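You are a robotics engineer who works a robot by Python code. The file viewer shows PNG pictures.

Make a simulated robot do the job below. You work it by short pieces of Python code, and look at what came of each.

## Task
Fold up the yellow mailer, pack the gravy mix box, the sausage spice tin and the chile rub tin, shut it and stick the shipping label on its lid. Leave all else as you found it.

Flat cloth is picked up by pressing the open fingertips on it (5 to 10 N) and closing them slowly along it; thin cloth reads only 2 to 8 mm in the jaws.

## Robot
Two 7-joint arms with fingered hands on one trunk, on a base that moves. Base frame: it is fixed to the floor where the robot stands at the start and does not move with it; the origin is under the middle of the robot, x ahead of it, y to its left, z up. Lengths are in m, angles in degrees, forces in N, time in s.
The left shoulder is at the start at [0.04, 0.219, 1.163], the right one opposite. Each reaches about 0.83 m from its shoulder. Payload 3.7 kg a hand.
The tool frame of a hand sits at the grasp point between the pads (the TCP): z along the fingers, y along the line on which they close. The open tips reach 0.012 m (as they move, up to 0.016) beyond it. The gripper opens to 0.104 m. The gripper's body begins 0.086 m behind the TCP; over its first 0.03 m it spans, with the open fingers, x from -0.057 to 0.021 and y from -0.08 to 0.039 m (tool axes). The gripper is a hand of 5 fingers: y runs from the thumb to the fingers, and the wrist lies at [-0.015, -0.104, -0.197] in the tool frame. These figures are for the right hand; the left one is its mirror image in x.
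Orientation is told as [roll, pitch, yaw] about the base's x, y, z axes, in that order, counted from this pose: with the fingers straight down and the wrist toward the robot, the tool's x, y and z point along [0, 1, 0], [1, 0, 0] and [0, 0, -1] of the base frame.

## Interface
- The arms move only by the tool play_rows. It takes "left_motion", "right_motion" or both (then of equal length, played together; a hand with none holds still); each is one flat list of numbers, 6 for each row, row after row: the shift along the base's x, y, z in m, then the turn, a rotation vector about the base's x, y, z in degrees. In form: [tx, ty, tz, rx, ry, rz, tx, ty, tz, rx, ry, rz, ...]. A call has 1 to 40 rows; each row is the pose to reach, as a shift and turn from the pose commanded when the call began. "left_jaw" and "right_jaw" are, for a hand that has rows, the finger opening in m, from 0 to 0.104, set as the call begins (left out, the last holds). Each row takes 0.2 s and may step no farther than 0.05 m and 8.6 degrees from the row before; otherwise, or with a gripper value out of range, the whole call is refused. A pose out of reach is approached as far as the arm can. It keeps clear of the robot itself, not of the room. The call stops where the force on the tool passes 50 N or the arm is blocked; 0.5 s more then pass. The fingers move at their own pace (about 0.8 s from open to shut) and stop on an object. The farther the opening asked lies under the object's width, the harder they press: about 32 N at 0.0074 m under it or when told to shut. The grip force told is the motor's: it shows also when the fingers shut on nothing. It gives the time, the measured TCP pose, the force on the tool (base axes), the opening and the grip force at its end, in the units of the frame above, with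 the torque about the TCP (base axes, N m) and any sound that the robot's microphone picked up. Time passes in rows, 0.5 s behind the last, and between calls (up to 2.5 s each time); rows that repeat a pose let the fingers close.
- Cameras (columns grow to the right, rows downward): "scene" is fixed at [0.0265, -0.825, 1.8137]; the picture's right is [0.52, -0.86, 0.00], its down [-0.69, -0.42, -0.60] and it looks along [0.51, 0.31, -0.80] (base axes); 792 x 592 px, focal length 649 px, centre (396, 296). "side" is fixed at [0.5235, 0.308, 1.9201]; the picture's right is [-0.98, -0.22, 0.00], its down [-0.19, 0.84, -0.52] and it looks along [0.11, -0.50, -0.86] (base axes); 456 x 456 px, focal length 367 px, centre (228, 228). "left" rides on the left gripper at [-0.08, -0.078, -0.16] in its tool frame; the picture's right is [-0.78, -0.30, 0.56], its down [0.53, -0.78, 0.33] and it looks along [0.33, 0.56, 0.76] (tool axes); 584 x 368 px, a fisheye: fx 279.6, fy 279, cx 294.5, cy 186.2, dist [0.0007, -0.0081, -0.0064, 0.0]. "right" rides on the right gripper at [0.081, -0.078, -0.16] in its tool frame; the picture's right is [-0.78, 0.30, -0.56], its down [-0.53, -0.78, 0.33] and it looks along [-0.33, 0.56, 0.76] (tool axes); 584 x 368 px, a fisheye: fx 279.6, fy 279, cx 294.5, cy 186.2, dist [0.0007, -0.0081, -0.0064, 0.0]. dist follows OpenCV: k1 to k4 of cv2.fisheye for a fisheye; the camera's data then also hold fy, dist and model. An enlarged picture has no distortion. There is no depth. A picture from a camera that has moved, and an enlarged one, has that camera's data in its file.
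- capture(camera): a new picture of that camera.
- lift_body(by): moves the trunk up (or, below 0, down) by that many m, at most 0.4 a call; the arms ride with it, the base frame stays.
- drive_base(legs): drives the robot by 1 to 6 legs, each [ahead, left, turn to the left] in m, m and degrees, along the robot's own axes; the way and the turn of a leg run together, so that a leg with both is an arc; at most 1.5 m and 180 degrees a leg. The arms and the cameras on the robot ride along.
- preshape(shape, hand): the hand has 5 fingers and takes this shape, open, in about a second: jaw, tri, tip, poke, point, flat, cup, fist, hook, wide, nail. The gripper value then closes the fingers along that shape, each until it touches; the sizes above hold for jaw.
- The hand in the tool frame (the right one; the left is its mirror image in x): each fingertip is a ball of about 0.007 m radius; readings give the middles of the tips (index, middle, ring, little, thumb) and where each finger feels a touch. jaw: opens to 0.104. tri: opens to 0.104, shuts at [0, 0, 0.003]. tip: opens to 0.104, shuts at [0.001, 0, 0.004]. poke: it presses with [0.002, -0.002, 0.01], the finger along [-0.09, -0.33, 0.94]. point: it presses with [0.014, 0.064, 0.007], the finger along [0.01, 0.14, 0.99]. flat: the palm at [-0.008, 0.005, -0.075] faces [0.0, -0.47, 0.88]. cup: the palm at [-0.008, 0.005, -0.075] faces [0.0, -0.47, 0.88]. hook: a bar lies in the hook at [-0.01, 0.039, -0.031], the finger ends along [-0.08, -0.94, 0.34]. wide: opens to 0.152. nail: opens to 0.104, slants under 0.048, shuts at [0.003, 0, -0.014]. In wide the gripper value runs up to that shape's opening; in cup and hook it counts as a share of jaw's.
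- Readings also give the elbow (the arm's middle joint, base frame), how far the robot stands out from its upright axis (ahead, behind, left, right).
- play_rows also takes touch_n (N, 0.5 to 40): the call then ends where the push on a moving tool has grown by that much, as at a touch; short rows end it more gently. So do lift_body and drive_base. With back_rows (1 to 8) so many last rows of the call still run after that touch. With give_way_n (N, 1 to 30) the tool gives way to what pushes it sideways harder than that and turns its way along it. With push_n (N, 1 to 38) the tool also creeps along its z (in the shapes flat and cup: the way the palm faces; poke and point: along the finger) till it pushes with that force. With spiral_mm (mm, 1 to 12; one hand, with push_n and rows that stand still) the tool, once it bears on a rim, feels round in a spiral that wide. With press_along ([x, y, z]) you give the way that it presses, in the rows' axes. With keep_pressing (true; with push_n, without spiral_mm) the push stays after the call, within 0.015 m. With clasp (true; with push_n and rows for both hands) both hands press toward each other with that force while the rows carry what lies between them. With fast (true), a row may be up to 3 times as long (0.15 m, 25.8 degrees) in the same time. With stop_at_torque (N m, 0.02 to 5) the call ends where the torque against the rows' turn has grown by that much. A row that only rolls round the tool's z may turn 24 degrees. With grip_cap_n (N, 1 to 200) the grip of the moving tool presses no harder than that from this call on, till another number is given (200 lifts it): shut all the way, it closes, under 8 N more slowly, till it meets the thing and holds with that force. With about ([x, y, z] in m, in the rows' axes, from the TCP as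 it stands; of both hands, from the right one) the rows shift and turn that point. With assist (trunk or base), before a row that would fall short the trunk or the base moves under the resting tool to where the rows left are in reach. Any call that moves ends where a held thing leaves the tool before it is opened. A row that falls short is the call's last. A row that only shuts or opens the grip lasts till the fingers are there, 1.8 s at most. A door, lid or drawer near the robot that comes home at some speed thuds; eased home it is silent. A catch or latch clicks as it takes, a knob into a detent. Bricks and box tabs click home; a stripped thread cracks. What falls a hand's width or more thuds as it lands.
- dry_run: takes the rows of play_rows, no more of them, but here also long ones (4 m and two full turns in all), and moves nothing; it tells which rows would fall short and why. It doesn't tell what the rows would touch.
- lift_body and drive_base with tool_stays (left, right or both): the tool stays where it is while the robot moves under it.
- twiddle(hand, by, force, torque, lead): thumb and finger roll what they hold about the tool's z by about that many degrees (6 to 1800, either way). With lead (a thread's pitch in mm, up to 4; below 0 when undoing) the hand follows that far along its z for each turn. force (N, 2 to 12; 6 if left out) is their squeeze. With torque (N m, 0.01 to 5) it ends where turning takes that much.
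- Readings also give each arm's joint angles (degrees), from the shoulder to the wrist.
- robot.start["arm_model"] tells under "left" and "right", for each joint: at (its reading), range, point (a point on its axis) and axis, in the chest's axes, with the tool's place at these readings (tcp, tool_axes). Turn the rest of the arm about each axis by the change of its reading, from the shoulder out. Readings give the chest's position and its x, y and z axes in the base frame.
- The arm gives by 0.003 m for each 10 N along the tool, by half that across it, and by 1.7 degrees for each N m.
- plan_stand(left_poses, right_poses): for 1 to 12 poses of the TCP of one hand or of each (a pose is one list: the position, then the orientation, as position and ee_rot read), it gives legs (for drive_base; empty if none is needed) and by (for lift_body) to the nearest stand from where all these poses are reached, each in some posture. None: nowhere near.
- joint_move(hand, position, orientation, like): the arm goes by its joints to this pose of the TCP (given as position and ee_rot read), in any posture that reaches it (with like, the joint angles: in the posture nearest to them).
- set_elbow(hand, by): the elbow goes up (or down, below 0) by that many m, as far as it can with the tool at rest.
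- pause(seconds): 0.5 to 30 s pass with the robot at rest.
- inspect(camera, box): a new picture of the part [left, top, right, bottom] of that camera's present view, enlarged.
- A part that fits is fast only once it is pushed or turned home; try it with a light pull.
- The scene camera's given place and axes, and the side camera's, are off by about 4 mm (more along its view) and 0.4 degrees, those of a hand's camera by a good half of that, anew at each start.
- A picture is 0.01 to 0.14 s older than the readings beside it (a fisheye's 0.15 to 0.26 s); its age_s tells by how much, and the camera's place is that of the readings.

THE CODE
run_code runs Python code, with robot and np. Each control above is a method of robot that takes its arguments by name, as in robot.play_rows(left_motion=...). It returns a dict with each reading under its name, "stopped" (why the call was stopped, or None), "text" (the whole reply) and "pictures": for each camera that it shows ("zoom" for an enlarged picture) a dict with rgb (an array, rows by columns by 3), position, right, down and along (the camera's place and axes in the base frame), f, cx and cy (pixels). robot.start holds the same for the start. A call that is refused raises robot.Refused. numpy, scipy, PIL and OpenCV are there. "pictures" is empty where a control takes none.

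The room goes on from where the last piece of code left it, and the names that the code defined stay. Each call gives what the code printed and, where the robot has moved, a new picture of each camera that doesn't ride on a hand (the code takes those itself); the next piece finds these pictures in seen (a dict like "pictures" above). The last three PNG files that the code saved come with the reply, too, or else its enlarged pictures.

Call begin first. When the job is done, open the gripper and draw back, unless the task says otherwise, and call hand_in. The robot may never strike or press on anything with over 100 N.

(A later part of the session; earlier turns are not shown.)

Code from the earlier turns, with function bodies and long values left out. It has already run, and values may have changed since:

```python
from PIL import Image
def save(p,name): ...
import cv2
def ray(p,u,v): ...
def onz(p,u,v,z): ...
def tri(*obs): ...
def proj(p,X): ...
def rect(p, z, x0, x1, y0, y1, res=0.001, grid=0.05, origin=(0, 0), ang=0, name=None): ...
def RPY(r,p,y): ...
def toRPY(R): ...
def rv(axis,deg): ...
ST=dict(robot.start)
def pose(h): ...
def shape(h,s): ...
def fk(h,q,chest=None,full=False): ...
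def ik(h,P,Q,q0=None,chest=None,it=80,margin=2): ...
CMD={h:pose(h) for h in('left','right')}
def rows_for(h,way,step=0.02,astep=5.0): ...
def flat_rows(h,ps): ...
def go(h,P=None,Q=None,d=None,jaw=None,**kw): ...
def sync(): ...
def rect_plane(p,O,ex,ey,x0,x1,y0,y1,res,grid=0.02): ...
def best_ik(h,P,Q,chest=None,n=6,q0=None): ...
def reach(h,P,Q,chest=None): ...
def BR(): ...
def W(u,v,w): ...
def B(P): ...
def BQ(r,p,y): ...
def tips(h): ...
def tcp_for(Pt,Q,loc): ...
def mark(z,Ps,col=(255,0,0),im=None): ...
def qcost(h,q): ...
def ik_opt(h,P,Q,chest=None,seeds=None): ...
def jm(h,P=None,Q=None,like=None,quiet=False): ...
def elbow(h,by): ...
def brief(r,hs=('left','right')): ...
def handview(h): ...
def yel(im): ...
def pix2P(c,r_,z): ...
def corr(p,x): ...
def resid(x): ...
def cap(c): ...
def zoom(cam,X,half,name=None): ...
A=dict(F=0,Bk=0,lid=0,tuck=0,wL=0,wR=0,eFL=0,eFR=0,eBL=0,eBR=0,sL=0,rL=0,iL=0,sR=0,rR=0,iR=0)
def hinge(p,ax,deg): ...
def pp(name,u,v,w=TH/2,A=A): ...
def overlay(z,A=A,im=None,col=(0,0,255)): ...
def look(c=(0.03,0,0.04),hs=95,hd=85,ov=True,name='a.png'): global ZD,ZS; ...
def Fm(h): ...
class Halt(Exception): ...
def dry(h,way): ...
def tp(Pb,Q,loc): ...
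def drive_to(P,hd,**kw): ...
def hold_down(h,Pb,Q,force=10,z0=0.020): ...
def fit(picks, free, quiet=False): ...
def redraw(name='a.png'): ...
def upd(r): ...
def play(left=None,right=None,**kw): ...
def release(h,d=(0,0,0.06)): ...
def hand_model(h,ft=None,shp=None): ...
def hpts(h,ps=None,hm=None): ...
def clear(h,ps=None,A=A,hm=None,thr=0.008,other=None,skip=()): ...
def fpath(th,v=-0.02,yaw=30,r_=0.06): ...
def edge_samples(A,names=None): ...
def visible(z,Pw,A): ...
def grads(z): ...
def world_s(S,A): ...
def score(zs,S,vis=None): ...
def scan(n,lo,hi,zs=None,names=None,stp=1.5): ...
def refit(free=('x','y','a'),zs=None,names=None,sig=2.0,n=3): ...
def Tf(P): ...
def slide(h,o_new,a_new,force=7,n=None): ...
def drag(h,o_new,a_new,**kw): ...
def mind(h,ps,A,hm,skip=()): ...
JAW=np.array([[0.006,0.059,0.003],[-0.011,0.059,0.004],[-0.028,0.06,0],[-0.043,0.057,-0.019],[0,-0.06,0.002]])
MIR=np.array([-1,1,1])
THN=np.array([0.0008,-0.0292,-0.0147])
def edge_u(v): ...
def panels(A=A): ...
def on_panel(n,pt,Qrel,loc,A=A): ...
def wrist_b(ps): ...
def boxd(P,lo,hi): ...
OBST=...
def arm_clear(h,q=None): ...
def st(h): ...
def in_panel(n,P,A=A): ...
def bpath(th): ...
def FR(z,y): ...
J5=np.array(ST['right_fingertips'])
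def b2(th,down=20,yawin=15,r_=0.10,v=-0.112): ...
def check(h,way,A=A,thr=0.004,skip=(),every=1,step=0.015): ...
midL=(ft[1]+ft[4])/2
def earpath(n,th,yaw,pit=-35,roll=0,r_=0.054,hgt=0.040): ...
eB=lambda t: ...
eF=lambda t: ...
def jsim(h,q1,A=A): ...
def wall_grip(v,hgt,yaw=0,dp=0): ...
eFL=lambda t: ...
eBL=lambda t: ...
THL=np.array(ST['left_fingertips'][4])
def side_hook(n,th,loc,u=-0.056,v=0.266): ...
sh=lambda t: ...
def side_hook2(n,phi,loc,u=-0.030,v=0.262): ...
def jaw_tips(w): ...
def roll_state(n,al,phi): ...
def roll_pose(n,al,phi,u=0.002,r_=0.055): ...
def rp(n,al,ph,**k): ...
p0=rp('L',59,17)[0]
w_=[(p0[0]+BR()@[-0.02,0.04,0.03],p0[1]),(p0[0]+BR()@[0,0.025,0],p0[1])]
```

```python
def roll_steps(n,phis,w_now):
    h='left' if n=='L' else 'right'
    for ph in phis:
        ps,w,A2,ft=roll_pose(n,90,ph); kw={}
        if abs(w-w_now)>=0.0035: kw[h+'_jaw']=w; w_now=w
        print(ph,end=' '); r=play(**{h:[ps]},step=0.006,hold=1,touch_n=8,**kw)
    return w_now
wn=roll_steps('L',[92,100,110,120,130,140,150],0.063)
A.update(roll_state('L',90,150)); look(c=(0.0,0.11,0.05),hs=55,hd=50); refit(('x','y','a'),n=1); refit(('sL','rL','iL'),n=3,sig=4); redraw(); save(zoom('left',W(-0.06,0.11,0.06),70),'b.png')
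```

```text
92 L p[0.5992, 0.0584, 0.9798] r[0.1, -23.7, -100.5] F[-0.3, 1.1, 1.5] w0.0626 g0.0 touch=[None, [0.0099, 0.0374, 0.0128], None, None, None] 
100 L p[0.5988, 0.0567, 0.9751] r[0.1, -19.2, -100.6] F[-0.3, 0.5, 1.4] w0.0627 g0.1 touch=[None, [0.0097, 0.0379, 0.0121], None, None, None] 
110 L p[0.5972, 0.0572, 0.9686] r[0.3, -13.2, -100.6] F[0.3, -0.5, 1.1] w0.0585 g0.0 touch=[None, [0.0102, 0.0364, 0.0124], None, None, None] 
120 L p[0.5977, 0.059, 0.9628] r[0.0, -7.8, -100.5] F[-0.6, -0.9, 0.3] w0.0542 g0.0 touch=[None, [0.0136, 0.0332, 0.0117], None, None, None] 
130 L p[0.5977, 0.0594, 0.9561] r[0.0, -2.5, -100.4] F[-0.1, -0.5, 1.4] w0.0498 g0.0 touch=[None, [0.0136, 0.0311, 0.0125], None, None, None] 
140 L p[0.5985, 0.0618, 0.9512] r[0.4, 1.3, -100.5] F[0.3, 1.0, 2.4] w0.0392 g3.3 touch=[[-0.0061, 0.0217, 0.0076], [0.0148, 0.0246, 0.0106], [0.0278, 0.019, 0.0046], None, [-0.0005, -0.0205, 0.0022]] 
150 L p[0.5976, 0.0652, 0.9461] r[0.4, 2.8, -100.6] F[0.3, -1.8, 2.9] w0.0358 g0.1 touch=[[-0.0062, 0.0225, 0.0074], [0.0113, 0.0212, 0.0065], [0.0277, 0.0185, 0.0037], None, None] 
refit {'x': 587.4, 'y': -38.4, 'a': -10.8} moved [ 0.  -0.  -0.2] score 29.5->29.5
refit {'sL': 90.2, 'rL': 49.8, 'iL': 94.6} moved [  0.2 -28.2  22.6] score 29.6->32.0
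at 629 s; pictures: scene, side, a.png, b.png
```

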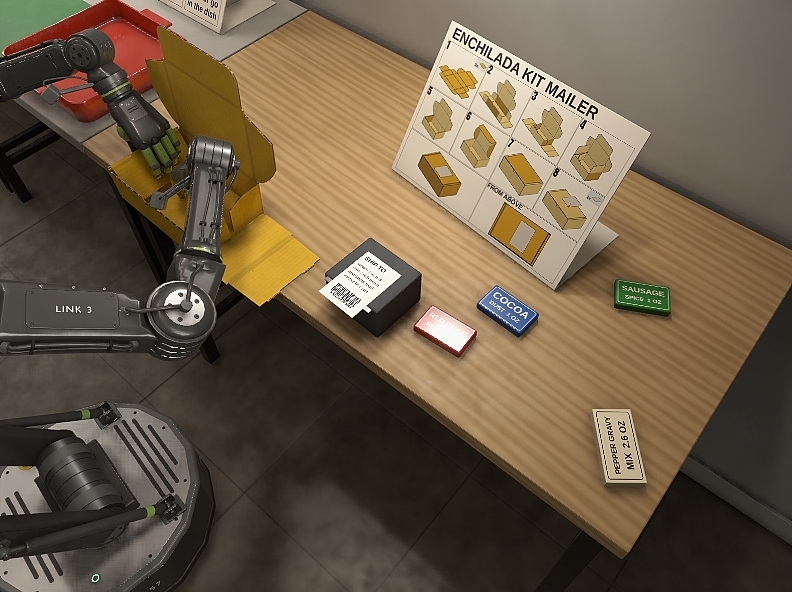

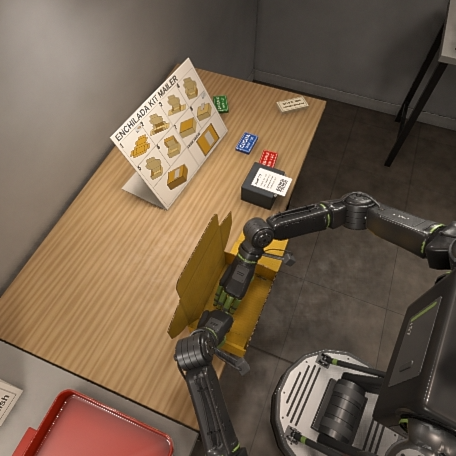

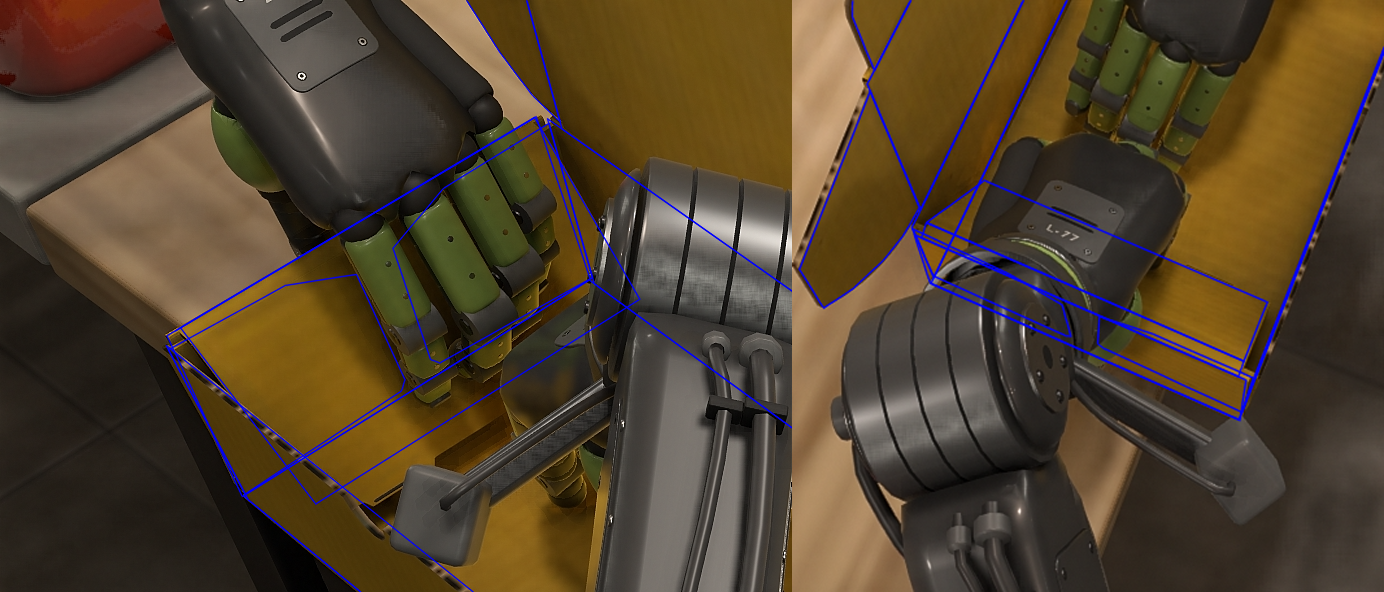

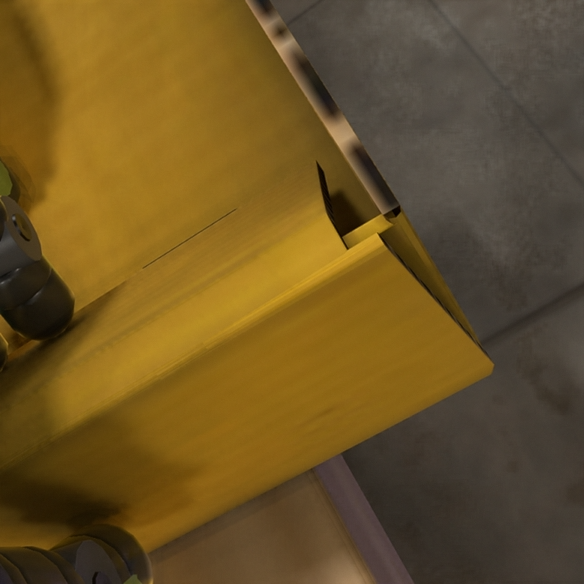

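```python
wn=roll_steps('L',[160,170,178],wn)
A.update(roll_state('L',90,180)); look(c=(0.0,0.11,0.04),hs=55,hd=50,ov=False)
```

```text
160 L p[0.5992, 0.0715, 0.938] r[0.2, 3.6, -100.5] F[-0.4, 1.2, 2.4] w0.0263 g3.3 touch=[[-0.0059, 0.0144, 0.0055], [0.0106, 0.0142, 0.0062], None, None, [0.0001, -0.012, 0.0019]] 
170 L p[0.6005, 0.072, 0.936] r[0.3, 5.0, -100.7] F[-0.8, -1.7, 6.4] w0.0240 g17.5 touch=[[-0.0062, 0.0149, 0.0053], [0.0123, 0.0145, 0.0057], [0.0274, 0.0127, 0.0028], None, [0.0001, -0.011, 0.0015]] 
178 OFF left 0.0091 1.2
L p[0.5999, 0.0722, 0.9375] r[0.3, 5.5, -100.6] F[-1.0, -5.6, 11.1] w0.0211 g27.3 touch=[[-0.0073, 0.015, 0.0051], [0.0136, 0.0165, 0.0079], [0.027, 0.0129, 0.002], None, [-0.001, -0.0096, 0.002]] 
Traceback (most recent call last):
  File "code95", line 2, in <module>
    wn=roll_steps('L',[160,170,178],wn)
  File "code94", line 7, in roll_steps
    print(ph,end=' '); r=play(**{h:[ps]},step=0.006,hold=1,touch_n=8,**kw)
                         ~~~~^^^^^^^^^^^^^^^^^^^^^^^^^^^^^^^^^^^^^^^^^^^^^
  File "code34", line 4, in play
    r=_play(left=left,right=right,**kw)
  File "code25", line 21, in play
    if (bad or r['stopped']) and not ok: raise Halt()
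                                         ^^^^^^^^^^^^
Halt
at 634 s; pictures: scene, side
```

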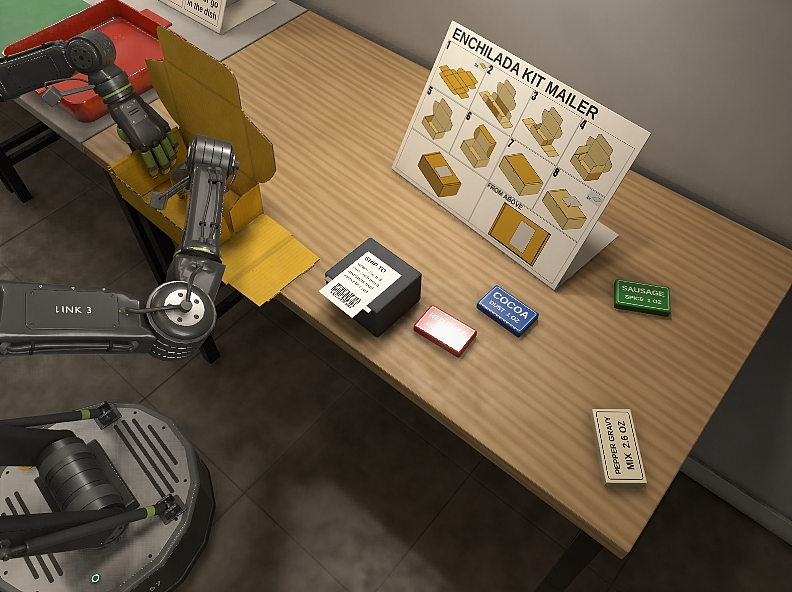

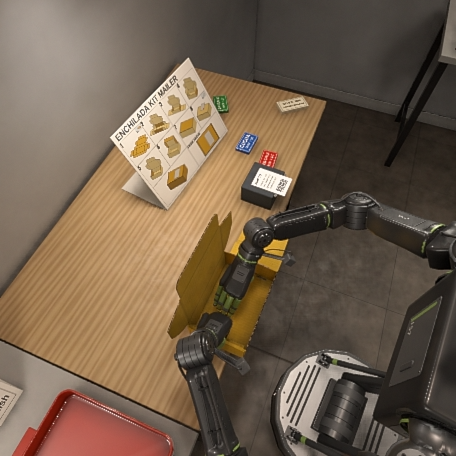

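```python
A.update(roll_state('L',90,165))
a=zoom('right',W(-0.03,0.10,0.03),60); b=zoom('scene',W(-0.04,0.11,0.04),50); c=zoom('left',W(-0.06,0.11,0.07),35)
def bright(im,g=0.6): return (255*(im/255.)**g).astype(np.uint8)
Image.fromarray(np.hstack([bright(a['rgb']),bright(cv2.resize(b['rgb'],(781,584)))])).save('a.png'); save(c,'b.png')
print([B(t) for t in tips('left')])
```

```text
[array([-0.0161,  0.0937,  0.0311]), array([0.0026, 0.0917, 0.0316]), array([0.0199, 0.0934, 0.0368]), array([0.0341, 0.0943, 0.0481]), array([-0.0087,  0.127 ,  0.0366])]
at 637 s; pictures: a.png, b.png
```

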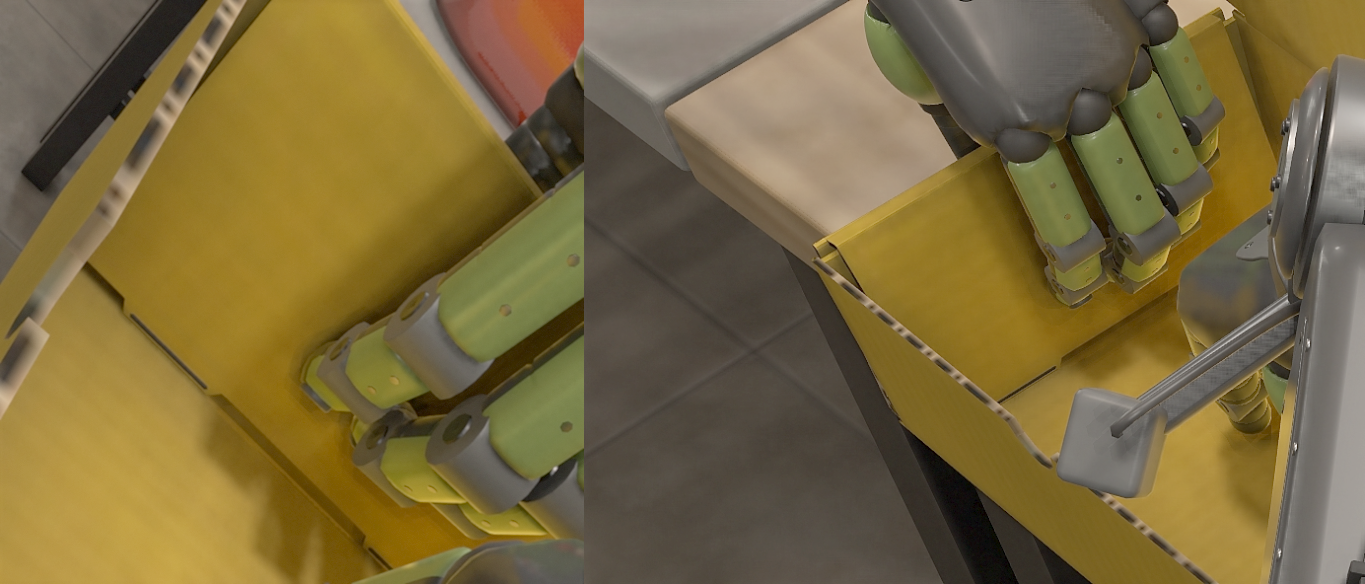

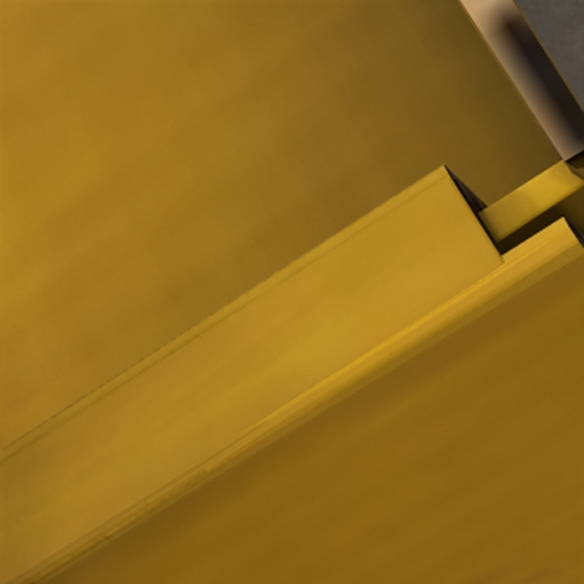

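```python
CMD['left']=roll_pose('L',90,178)[0]
def rel(h,d,n=2,**kw):
    d=BR()@np.array(d,float); r=upd(robot.play_rows(**{h+'_motion':[float(x) for i in list(range(1,n+1))+[n,n] for x in np.r_[d*i/n,0,0,0]]},**kw)); CMD[h]=(CMD[h][0]+d,CMD[h][1]); brief(r,[h]); return r
for k in range(4):
    rel('left',(0,-0.001 if k<2 else 0,0.004)); print('    R',ST['right_contact_force'])
    if ST['left_contact_force'][2]<-4 or ST['left_gripper_width']<0.012: break
```

```text
L p[0.6003, 0.0768, 0.9365] r[0.0, 6.2, -100.3] F[0.8, -0.5, 4.0] w0.0178 g20.9 touch=[[-0.0071, 0.0097, 0.0042], [0.012, 0.0112, 0.0043], [0.0278, 0.0102, 0.0006], None, [-0.0002, -0.0072, 0.0011]] 
    R [0.1, 1.8, 22.9]
L p[0.6014, 0.0753, 0.9387] r[0.0, 6.6, -100.3] F[2.0, 0.8, -0.4] w0.0148 g8.4 touch=[[-0.0053, 0.0091, 0.0055], [0.0116, 0.0084, 0.0053], [0.0278, 0.0077, 0.0007], None, [0.0003, -0.0074, 0.0021]] 
    R [0.5, -0.2, 22.0]
L p[0.6005, 0.0762, 0.944] r[0.0, 6.6, -100.3] F[-1.2, 0.0, 0.2] w0.0144 g2.7 touch=[[-0.0059, 0.0072, 0.0049], None, None, None, [0.0002, -0.0064, 0.0023]] 
    R [-0.7, 0.7, 21.8]
L p[0.6006, 0.0756, 0.9478] r[0.0, 6.6, -100.3] F[0.6, 1.0, 0.4] w0.0112 g2.3 touch=[[-0.0056, 0.0074, 0.0047], [0.0107, 0.0073, 0.0051], None, None, [-0.0002, -0.007, 0.002]] 
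    R [0.4, -0.3, 22.1]
at 645 s; pictures: scene, side
```

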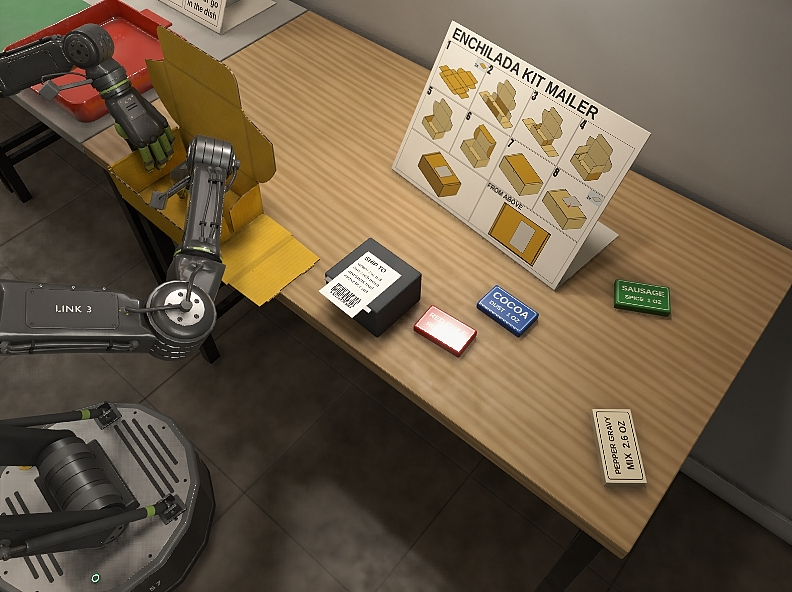

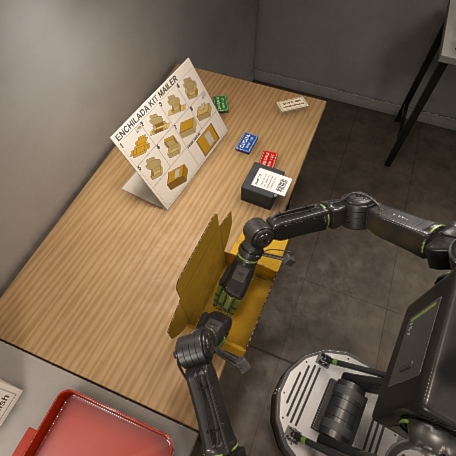

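```python
r=rel('left',(0,0.0015,0.0005),n=3,left_jaw=0.003,grip_cap_n=25); print([k for k in r if 'sound' in k or 'hear' in k]); print([B(t) for t in tips('left')[[1,4]]])
r=rel('left',(0,0.0,0.002),n=2)
A.update(roll_state('L',90,180))
a=zoom('right',W(-0.03,0.10,0.03),60); b=zoom('scene',W(-0.04,0.11,0.04),50)
Image.fromarray(np.hstack([bright(a['rgb']),bright(cv2.resize(b['rgb'],(781,584)))])).save('a.png')
```

```text
L p[0.6005, 0.078, 0.9462] r[-0.1, 6.8, -100.4] F[0.4, 2.5, -2.7] w0.0093 g25.7 touch=[[-0.006, 0.0066, 0.0031], [0.0104, 0.0062, 0.0023], [0.0263, 0.0063, 0.0001], [0.0427, 0.0034, -0.0122], [0.0008, -0.0037, 0.0003]] 
[]
[array([0.0015, 0.1062, 0.0427]), array([-0.0095,  0.1262,  0.0448])]
L p[0.6004, 0.0781, 0.9466] r[-0.1, 6.8, -100.4] F[1.9, 2.9, -6.8] w0.0089 g24.8 touch=[[-0.0063, 0.0063, 0.0034], [0.0097, 0.006, 0.0029], [0.0266, 0.006, -0.0002], [0.0419, 0.0043, -0.0118], [0.0005, -0.0033, 0.0014]]
at 650 s; pictures: scene, side, a.png
```

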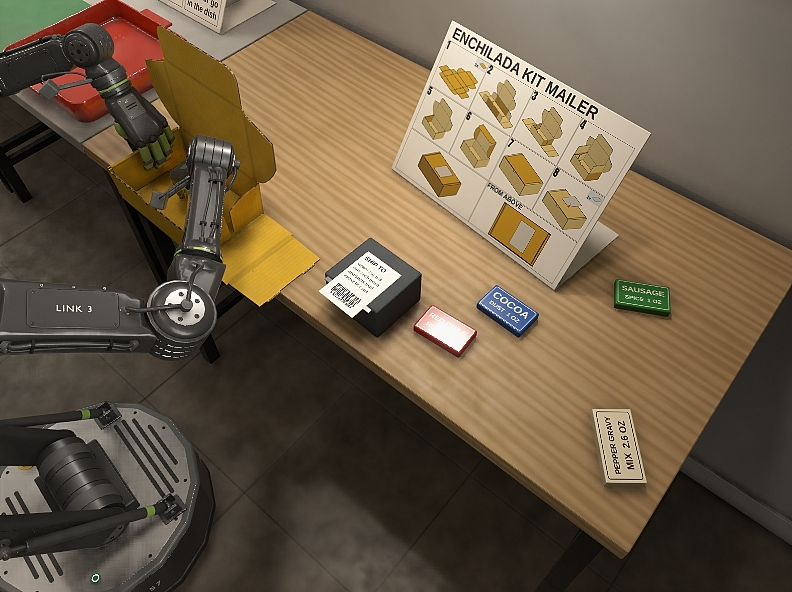

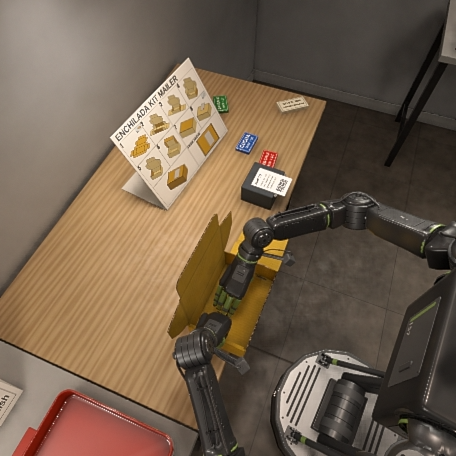

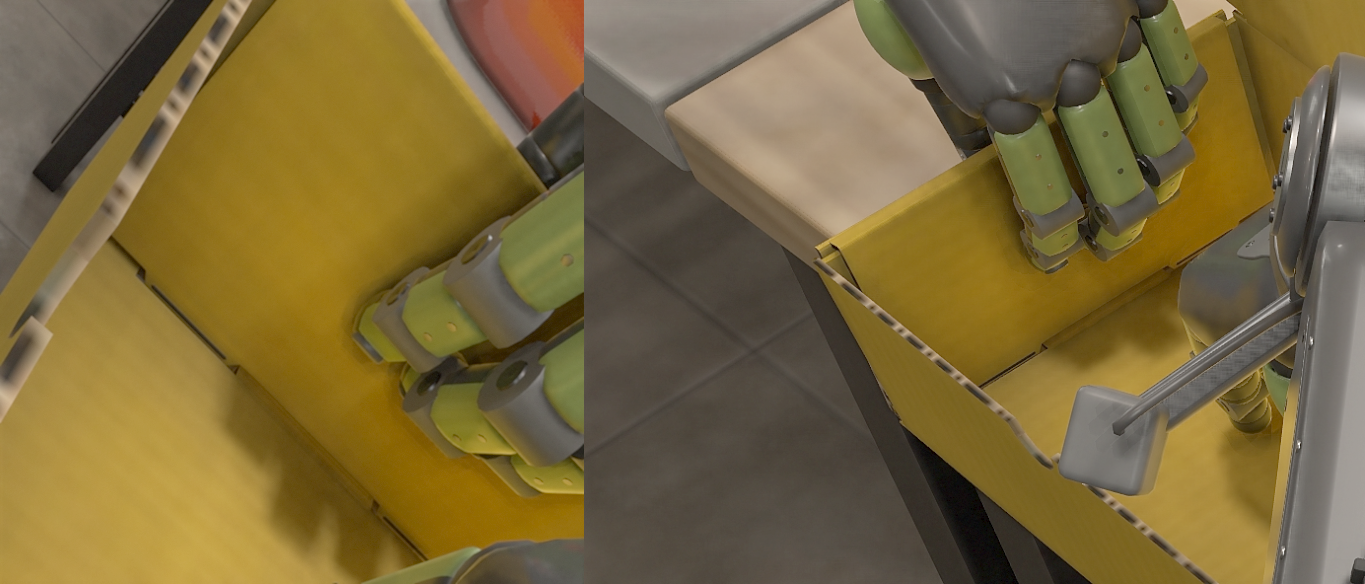

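```python
for k in range(4):
    r=rel('left',(0,-0.0004,-0.003),n=2)
    if ST['left_contact_force'][2]>12 or 'click' in r['text']: break
print(r['text'][-300:])
a=zoom('right',W(-0.03,0.10,0.03),60); b=zoom('scene',W(-0.04,0.11,0.04),50)
Image.fromarray(np.hstack([bright(a['rgb']),bright(cv2.resize(b['rgb'],(781,584)))])).save('a.png')
```

```text
L p[0.6005, 0.0777, 0.9466] r[-0.1, 6.5, -100.6] F[-0.2, 2.8, -1.6] w0.0079 g22.2 touch=[[-0.0063, 0.0051, 0.0039], [0.0117, 0.0048, 0.0033], [0.0268, 0.0043, 0.0003], [0.043, 0.0038, -0.0124], [-0.0005, -0.0042, 0.0024]] 
L p[0.6006, 0.0775, 0.946] r[0.0, 6.4, -100.5] F[-1.9, 5.2, 4.0] w0.0082 g22.3 touch=[[-0.0058, 0.0051, 0.0041], [0.0116, 0.005, 0.002], [0.0263, 0.0055, -0.0002], [0.0431, 0.0041, -0.0123], [-0.0015, -0.0037, 0.0016]] 
L p[0.6012, 0.075, 0.9444] r[0.2, 6.5, -100.4] F[-0.8, 6.1, 8.5] w0.0083 g22.8 touch=[[-0.0061, 0.0055, 0.0037], [0.0117, 0.0051, 0.0016], [0.0273, 0.0049, -0.0003], [0.0425, 0.0035, -0.012], [-0.0002, -0.0049, 0.0017]] 
L p[0.6013, 0.0769, 0.9445] r[0.3, 6.4, -100.5] F[0.6, 7.1, 12.8] w0.0088 g24.2 touch=[[-0.0062, 0.0044, 0.004], [0.0114, 0.0048, 0.0015], [0.0273, 0.0048, 0.0], [0.0431, 0.0032, -0.0121], [-0.0007, -0.0044, 0.0015]] 
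about the tool's z of: [140.0, -110.0]
trunk travel left (down, up): [-0.465, 0.007]
robot x, y, heading: [0.1171, 0.0864, -17.1]
stands out: [0.548, 0.295, 0.474, 0.41]
chest position: [0.1155, 0.087, 1.2293]
chest axes: [[0.9554, -0.2954, 0.0007], [0.2954, 0.9554, -0.0011], [-0.0004, 0.0013, 1.0]]
at 656 s; pictures: scene, side, a.png
```

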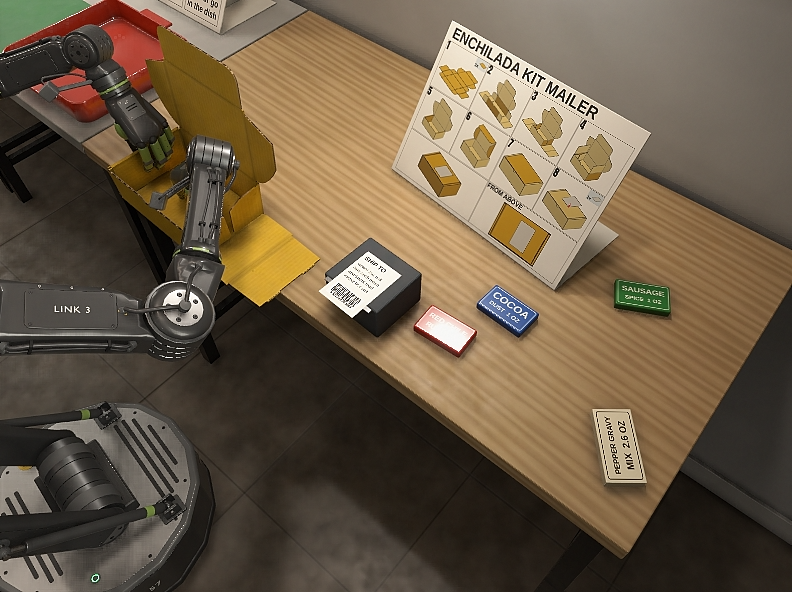

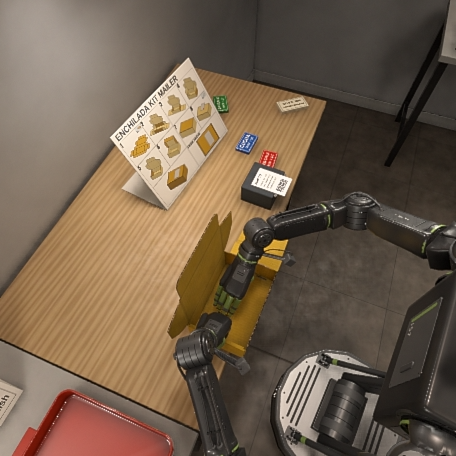

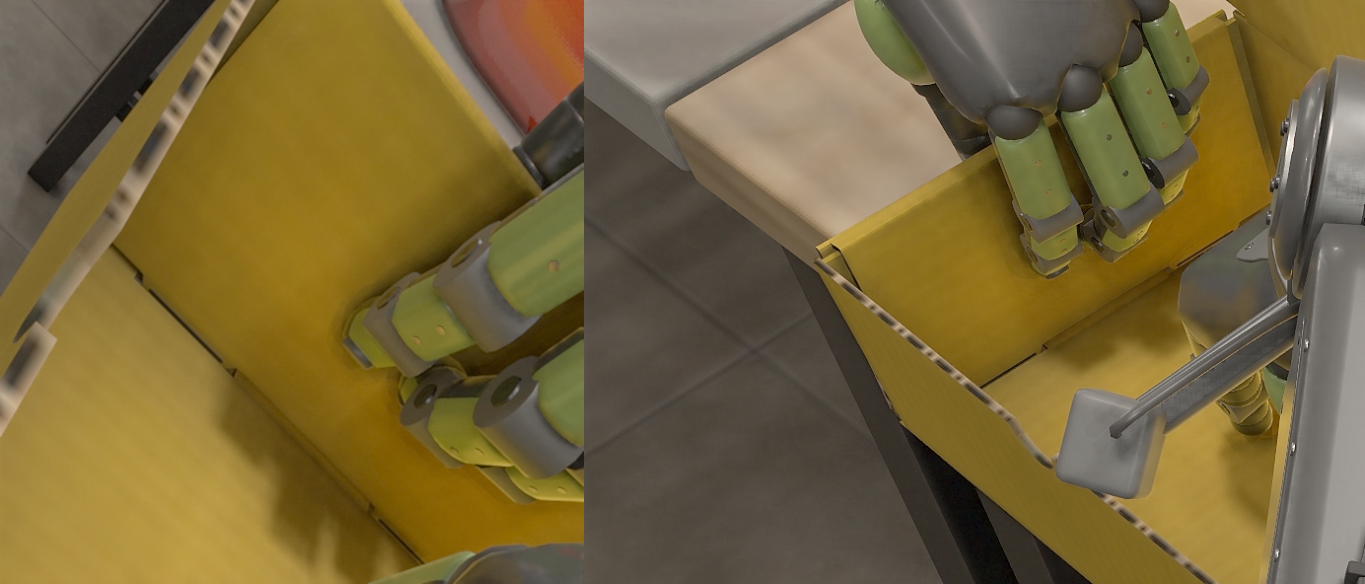

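```python
r=rel('left',(0,0.002,0.006),n=2)
r=rel('left',(0,0,0),n=3,left_jaw=0.045); upd(robot.pause(seconds=2)); print(ST['text'][:1200])
a=zoom('right',W(-0.03,0.10,0.02),45); b=zoom('scene',W(-0.04,0.11,0.04),50)
Image.fromarray(np.hstack([bright(a['rgb']),bright(cv2.resize(b['rgb'],(781,584)))])).save('a.png')
```

```text
L p[0.602, 0.0779, 0.9461] r[0.2, 6.6, -100.7] F[-0.4, 3.6, 3.6] w0.0081 g23.0 touch=[[-0.0059, 0.0043, 0.0039], [0.0103, 0.005, 0.0031], [0.0264, 0.0054, 0.0008], [0.0417, 0.0032, -0.0115], [0.0004, -0.0042, 0.001]] 
L p[0.6013, 0.0768, 0.9467] r[0.1, 6.5, -100.8] F[-0.5, -0.4, -0.6] w0.0452 g0.1  | heard: click, click
time_s: 664.4
left_position: [0.6013, 0.0768, 0.9467]
left_ee_rot: [0.1, 6.5, -100.8]
left_contact_force: [-0.2, 0.0, -0.7]
left_mean force: [0.0, -0.31, -0.24]
left_torque: [0.0, 0.01, -0.02]
left_gripper_width: 0.0452
left_finger_force: 0.0
left_shape: jaw
left_fingertips: [[-0.0068, 0.029, 0.004], [0.0121, 0.0285, 0.0036], [0.0278, 0.0291, 0.001], [0.044, 0.0317, -0.0116], [0.0001, -0.0312, 0.0029]]
left_joint angles: [50.2, 35.9, -45.4, 96.4, 78.6, -85.5, -38.7]
left_elbow: [0.4738, 0.3884, 1.0692]
right_position: [0.584, -0.0695, 0.9133]
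right_ee_rot: [-6.6, -1.1, 77.4]
right_contact_force: [0.0, 0.1, 22.7]
right_mean force: [-0.4, -0.28, 22.79]
right_still pressing with: 22
right_torque: [0.19, -0.12, 0.05]
right_gripper_width: 0.0916
right_finger_force: 0.0
right_shape: jaw
right_fingertips: [[0.0062, 0.0588, 0.0029], [-0.0113, 0.0599, 0.0042], [-0.0265, 0.0605, 0.0001], [-0.043, 0.0571, -0.0194], [0.0013, -0.0578, 0.0011]]
right_touch: [-, [-0.0076, 0.0623, 0.0113], -, -, [0.0049, -0.0653, 0.0078]]
right_joint angles: [58.0, 24.4, -63.3, 84.3, 82.9, -66.5, -49.4]
right_elbow: [0.2986, -0.323, 1.0788]
trunk travel left (down, up): [-0.465, 0.006]
robot x, y, heading: [0.1171
at 665 s; pictures: scene, side, a.png
```

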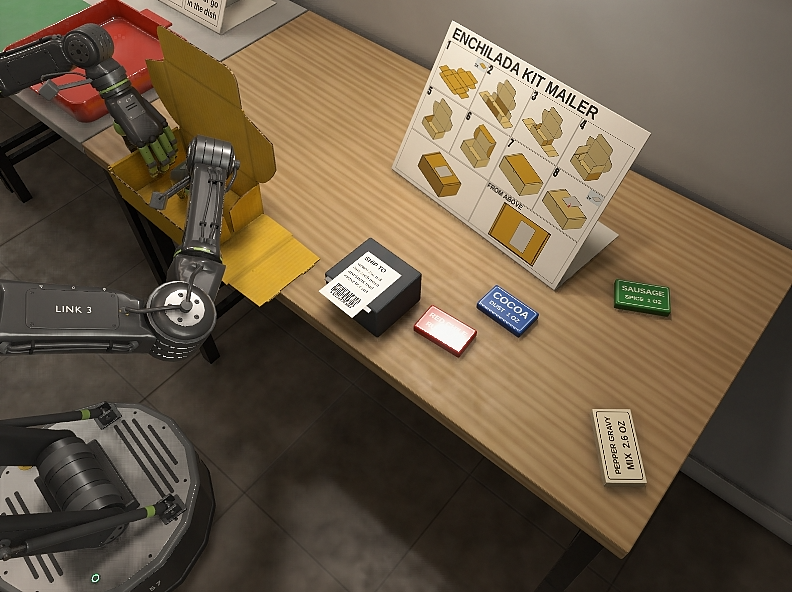

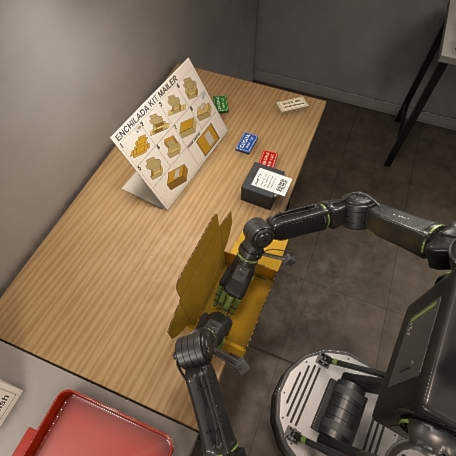

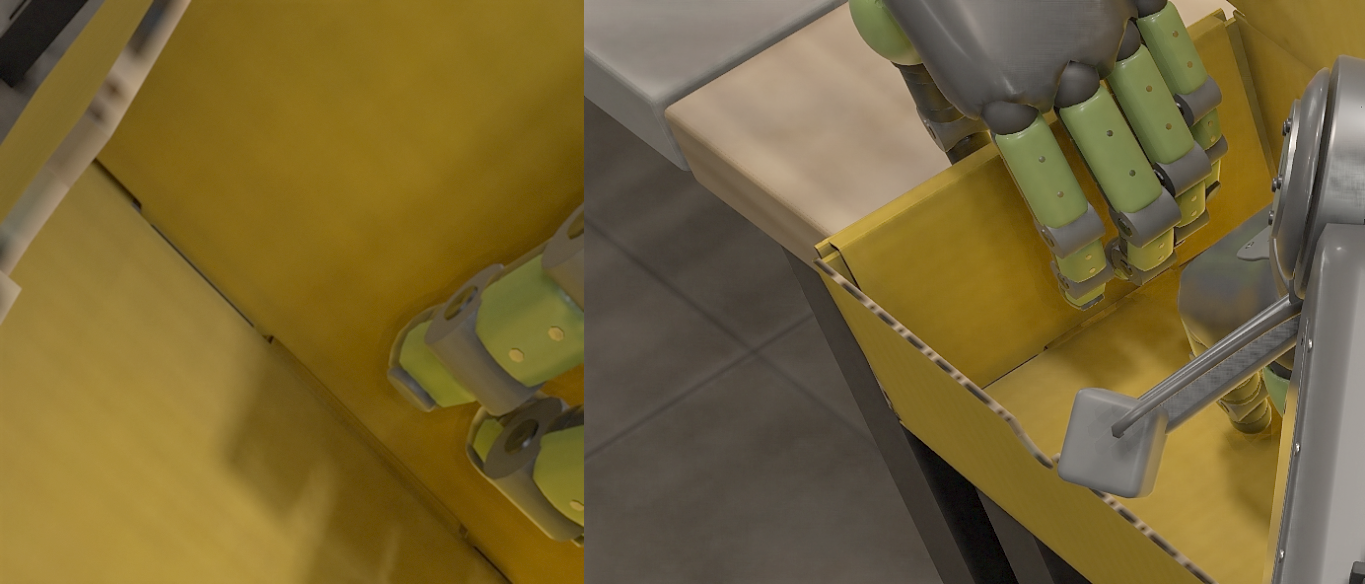

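```python
sync(); go('left',d=[0,0,0.085],quiet=True,grip_cap_n=200); go('left',d=BR()@[-0.03,0.08,0.02],jaw=0.104,quiet=True)
release('right',(0,0,0.02)); wr=[(W(0.0,-0.03,0.13),BQ(-6,0,88)),(W(-0.06,-0.24,0.14),BQ(0,-15,65))]; check('right',wr); play(right=wr,quiet=True); st('right')
look(c=(0.0,0.0,0.07),hs=110,hd=100); refit(('x','y','a'),n=2); refit(('F','Bk','eFR','eBR','sL','rL','iL'),n=2); redraw()
wl=[tp((0.0,0.03,0.12),BQ(6,0,-88),midL),tp((0.008,0.03,0.018),BQ(6,0,-88),midL)]; check('left',wl); play(left=wl,quiet=True)
go('left',push_n=22,keep_pressing=True,press_along=[0,0,-1],hold=8); st('left')
shape('right','nail'); go('right',jaw=0.044,hold=4,quiet=True); print(ST['right_fingertips'][4],[round(edge_u(v),4) for v in(-0.27,0,0.24)])
for th in (-2,10,30,50,70,88):
    ps,A2=side_hook('R',th,THN,u=-0.059,v=0.267); b=ik_opt('right',*ps); hp=np.array([Tf(x) for x in hpts('right',ps)[0]]); rad=hand_model('right')[1]
    print(th,clear('right',ps,A2),{k:round((boxd(hp,*OBST[k])-rad).min()*1000) for k in('table','printer')},None if b is None else (b[1].round(),arm_clear('right',b[1])))
```

```text
obst {} q end [ 47.  64. -39. 103. 111. -65. -46.]
right B [-0.0579 -0.2423  0.1385] q [46.0, 63.4, -37.6, 103.4, 109.7, -66.0, -45.2] elb z 1.1338 {}
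refit {'x': 587.3, 'y': -38.1, 'a': -11.1} moved [-0.2  0.3 -0.7] score 107.4->108.2
refit {'F': 88.0, 'Bk': 87.6, 'eFR': 86.6, 'eBR': 86.2, 'sL': 90.3, 'rL': 81.4, 'iL': 92.4} moved [ 0.3  0.   1.2 -1.3  0.3 -8.6  2.4] score 108.0->109.8
  obst {} q end [ 47.  27. -49.  95.  69. -74. -36.]
L p[0.5947, -0.0108, 0.9117] r[6.8, -1.7, -99.5] F[-2.2, 6.1, 22.6] w0.1033 g0.2 touch=[None, [0.0058, 0.0613, 0.0127], None, None, [-0.0013, -0.06, 0.0072]] 
left B [0.0021 0.0283 0.0117] q [45.5, 27.6, -48.2, 94.4, 69.0, -71.1, -38.4] elb z 1.037 {}
[0.0007, -0.0305, -0.0146] [np.float64(-0.0281), np.float64(-0.0349), np.float64(-0.041)]
-2 th3-iR 1, th2-iR 2, th2-table -32 {'table': 11, 'printer': 37} (array([ 10.,   7.,  25.,  97.,  69., -84., -67.]), {})
10 th3-iR 1, th2-iR 5, th2-table 6 {'table': 31, 'printer': 46} (array([ 11.,  10.,  23., 102.,  69., -85., -60.]), {})
30 th3-iR 2, mid2-iR 8 {'table': 67, 'printer': 81} (array([ 18.,  22.,  11., 101.,  79., -84., -52.]), {})
50 th3-iR 2, mid2-iR 7, mid3-iR 8 {'table': 101, 'printer': 113} (array([ 30.,  30.,  -5.,  97.,  88., -86., -50.]), {})
70 th3-iR 2, mid2-iR 6, mid3-iR 7 {'table': 129, 'printer': 161} (array([ 42.,  33., -21.,  98.,  90., -85., -42.]), {})
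88 th3-iR 2, mid2-iR 6, mid3-iR 7 {'table': 140, 'printer': 207} (array([ 49.,  29., -31., 100.,  83., -86., -33.]), {})
at 685 s; pictures: scene, side, a.png
```

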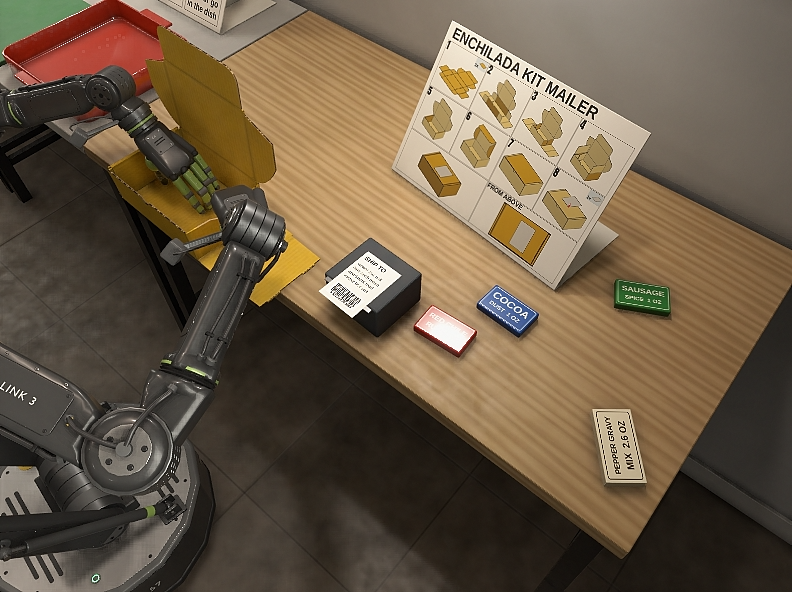

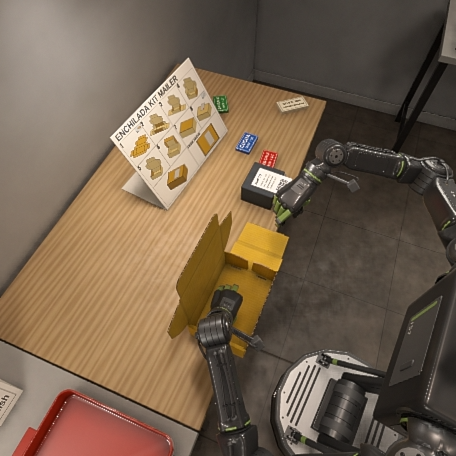

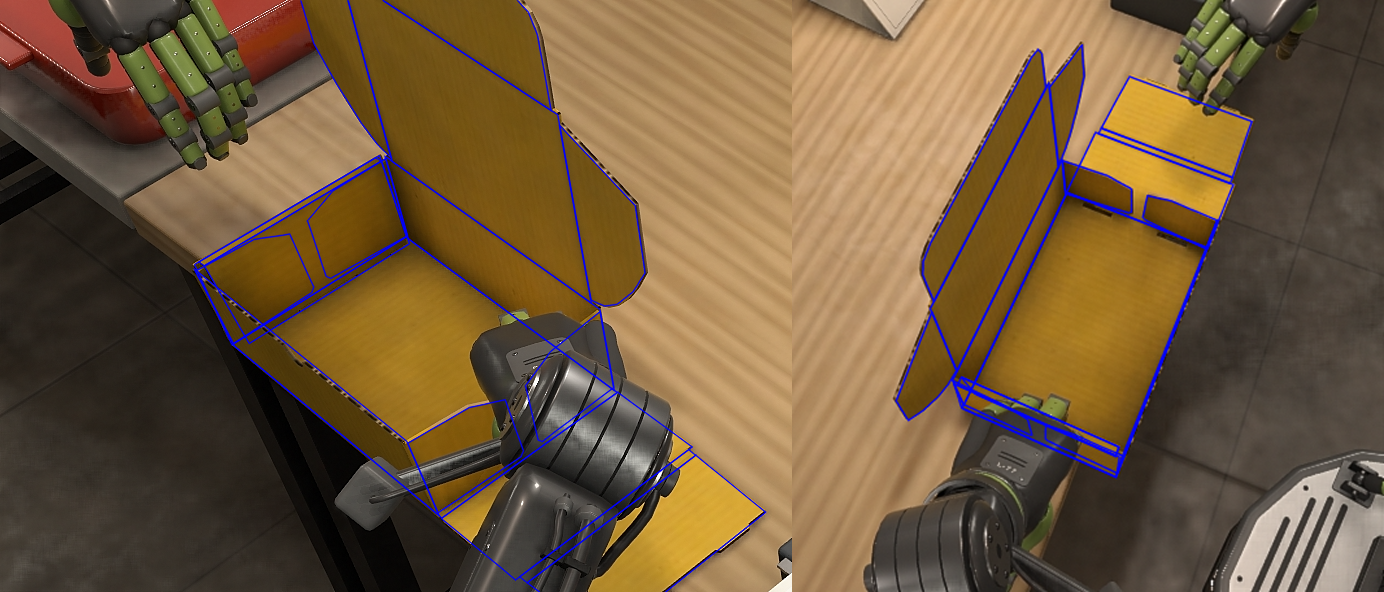

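```python
A.update(sL=90,rL=90,iL=90); OBST['printer']=([-0.01,-0.80,0],[0.155,-0.672,0.08]); THN=np.array([0.0007,-0.0302,-0.0146])
sh=lambda t: side_hook('R',t,THN,u=-0.056,v=0.266)[0]
p0=sh(-1.2); dd=BR()@np.array([-0.707,-0.707,0]); w_=[(p0[0]+dd*0.037+[0,0,0.06],p0[1]),(p0[0]+dd*0.037,p0[1]),p0]
elbow('right',-0.08)
check('right',w_,every=4); play(right=w_[:2],quiet=True); st('right'); play(right=w_[2:],step=0.005,touch_n=4); st('right')
for a,b in((0,15),(18,45),(48,72)):
    play(right=[sh(t) for t in range(a,b+1,3)],hold=2,touch_n=6)
st('right')
play(right=[sh(t) for t in range(75,88,3)]+[side_hook2('R',ph,THN)[0] for ph in range(10,51,5)],hold=2,touch_n=7); st('right')
play(right=[side_hook2('R',ph,THN)[0] for ph in range(45,9,-7)]+[sh(t) for t in range(85,57,-4)],quiet=True)
go('right',d=BR()@[-0.02,-0.03,0.0],quiet=True,step=0.01); go('right',d=BR()@[-0.02,-0.05,0.05],quiet=True)
shape('right','jaw')
A.update(sR=59,rR=11,iR=6); look(c=(0.0,-0.14,0.07),hs=80,hd=70); refit(('x','y','a'),n=1); refit(('sR','rR','iR','eBR','eFR'),n=3,sig=3); redraw(); st('right')
```

```text
right elbow [0.1509, -0.3985, 1.0605] [34.2, 48.3, -13.6, 103.0, 95.7, -82.9, -41.0]
  row 8 / 13 th2-table -14 
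  row 12 / 13 th2-iR -1, th3-iR 4, th2-table -29 
  obst {'hand-printer': 17} q end [  4.  35.  -2.  97.  92. -54. -62.]
right B [-0.0595 -0.2686 -0.0082] q [-1.3, 36.7, 4.5, 99.1, 96.1, -56.5, -64.3] elb z 0.9742 {}
R p[0.507, -0.2711, 0.892] r[-0.1, -32.8, 34.4] F[-1.7, -2.8, -0.2] w0.0443 g0.2 touch=[None, None, None, None, [-0.0006, -0.0414, -0.0345]] 
right B [-0.0341 -0.244  -0.008 ] q [3.9, 34.6, -0.7, 98.1, 91.3, -54.5, -60.7] elb z 0.9655 {}
R p[0.5107, -0.2643, 0.9451] r[-0.6, -32.2, 33.9] F[-0.4, -0.6, -0.4] w0.0440 g0.0 touch=[None, None, None, None, [0.0031, -0.0254, -0.0189]] 
R p[0.5249, -0.2221, 1.0065] r[0.0, -28.2, 53.8] F[-0.4, -0.3, -1.0] w0.0440 g0.1 touch=[None, None, None, None, [0.0034, -0.0238, -0.0158]] 
R p[0.5341, -0.1612, 1.0358] r[0.0, -17.5, 64.1] F[-0.2, -0.6, -0.2] w0.0444 g0.1 touch=[None, None, None, None, [0.0052, -0.0247, -0.0099]] 
right B [-0.0286 -0.131   0.1358] q [43.5, 33.3, -24.6, 98.8, 90.0, -83.5, -40.6] elb z 1.0418 {}
R p[0.5524, -0.0819, 1.0157] r[-0.3, -0.2, 69.3] F[-0.3, -1.9, 1.3] w0.0444 g0.1 touch=[None, None, None, None, [-0.0019, -0.0251, -0.0067]] 
right B [-0.0258 -0.0496  0.1157] q [55.6, 21.1, -41.8, 95.0, 76.4, -90.2, -30.7] elb z 1.0677 {}
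refit {'x': 587.1, 'y': -37.0, 'a': -11.0} moved [-0.1  1.1  0. ] score 61.4->62.5
refit {'sR': 59.7, 'rR': 16.0, 'iR': -4.1, 'eBR': 88.5, 'eFR': 86.7} moved [  0.7   5.  -10.1   2.3   0.1] score 62.3->63.7
right B [-0.0684 -0.2388  0.1756] q [37.8, 46.4, -10.8, 98.7, 105.8, -89.6, -47.8] elb z 1.0672 {}
at 715 s; pictures: scene, side, a.png
```

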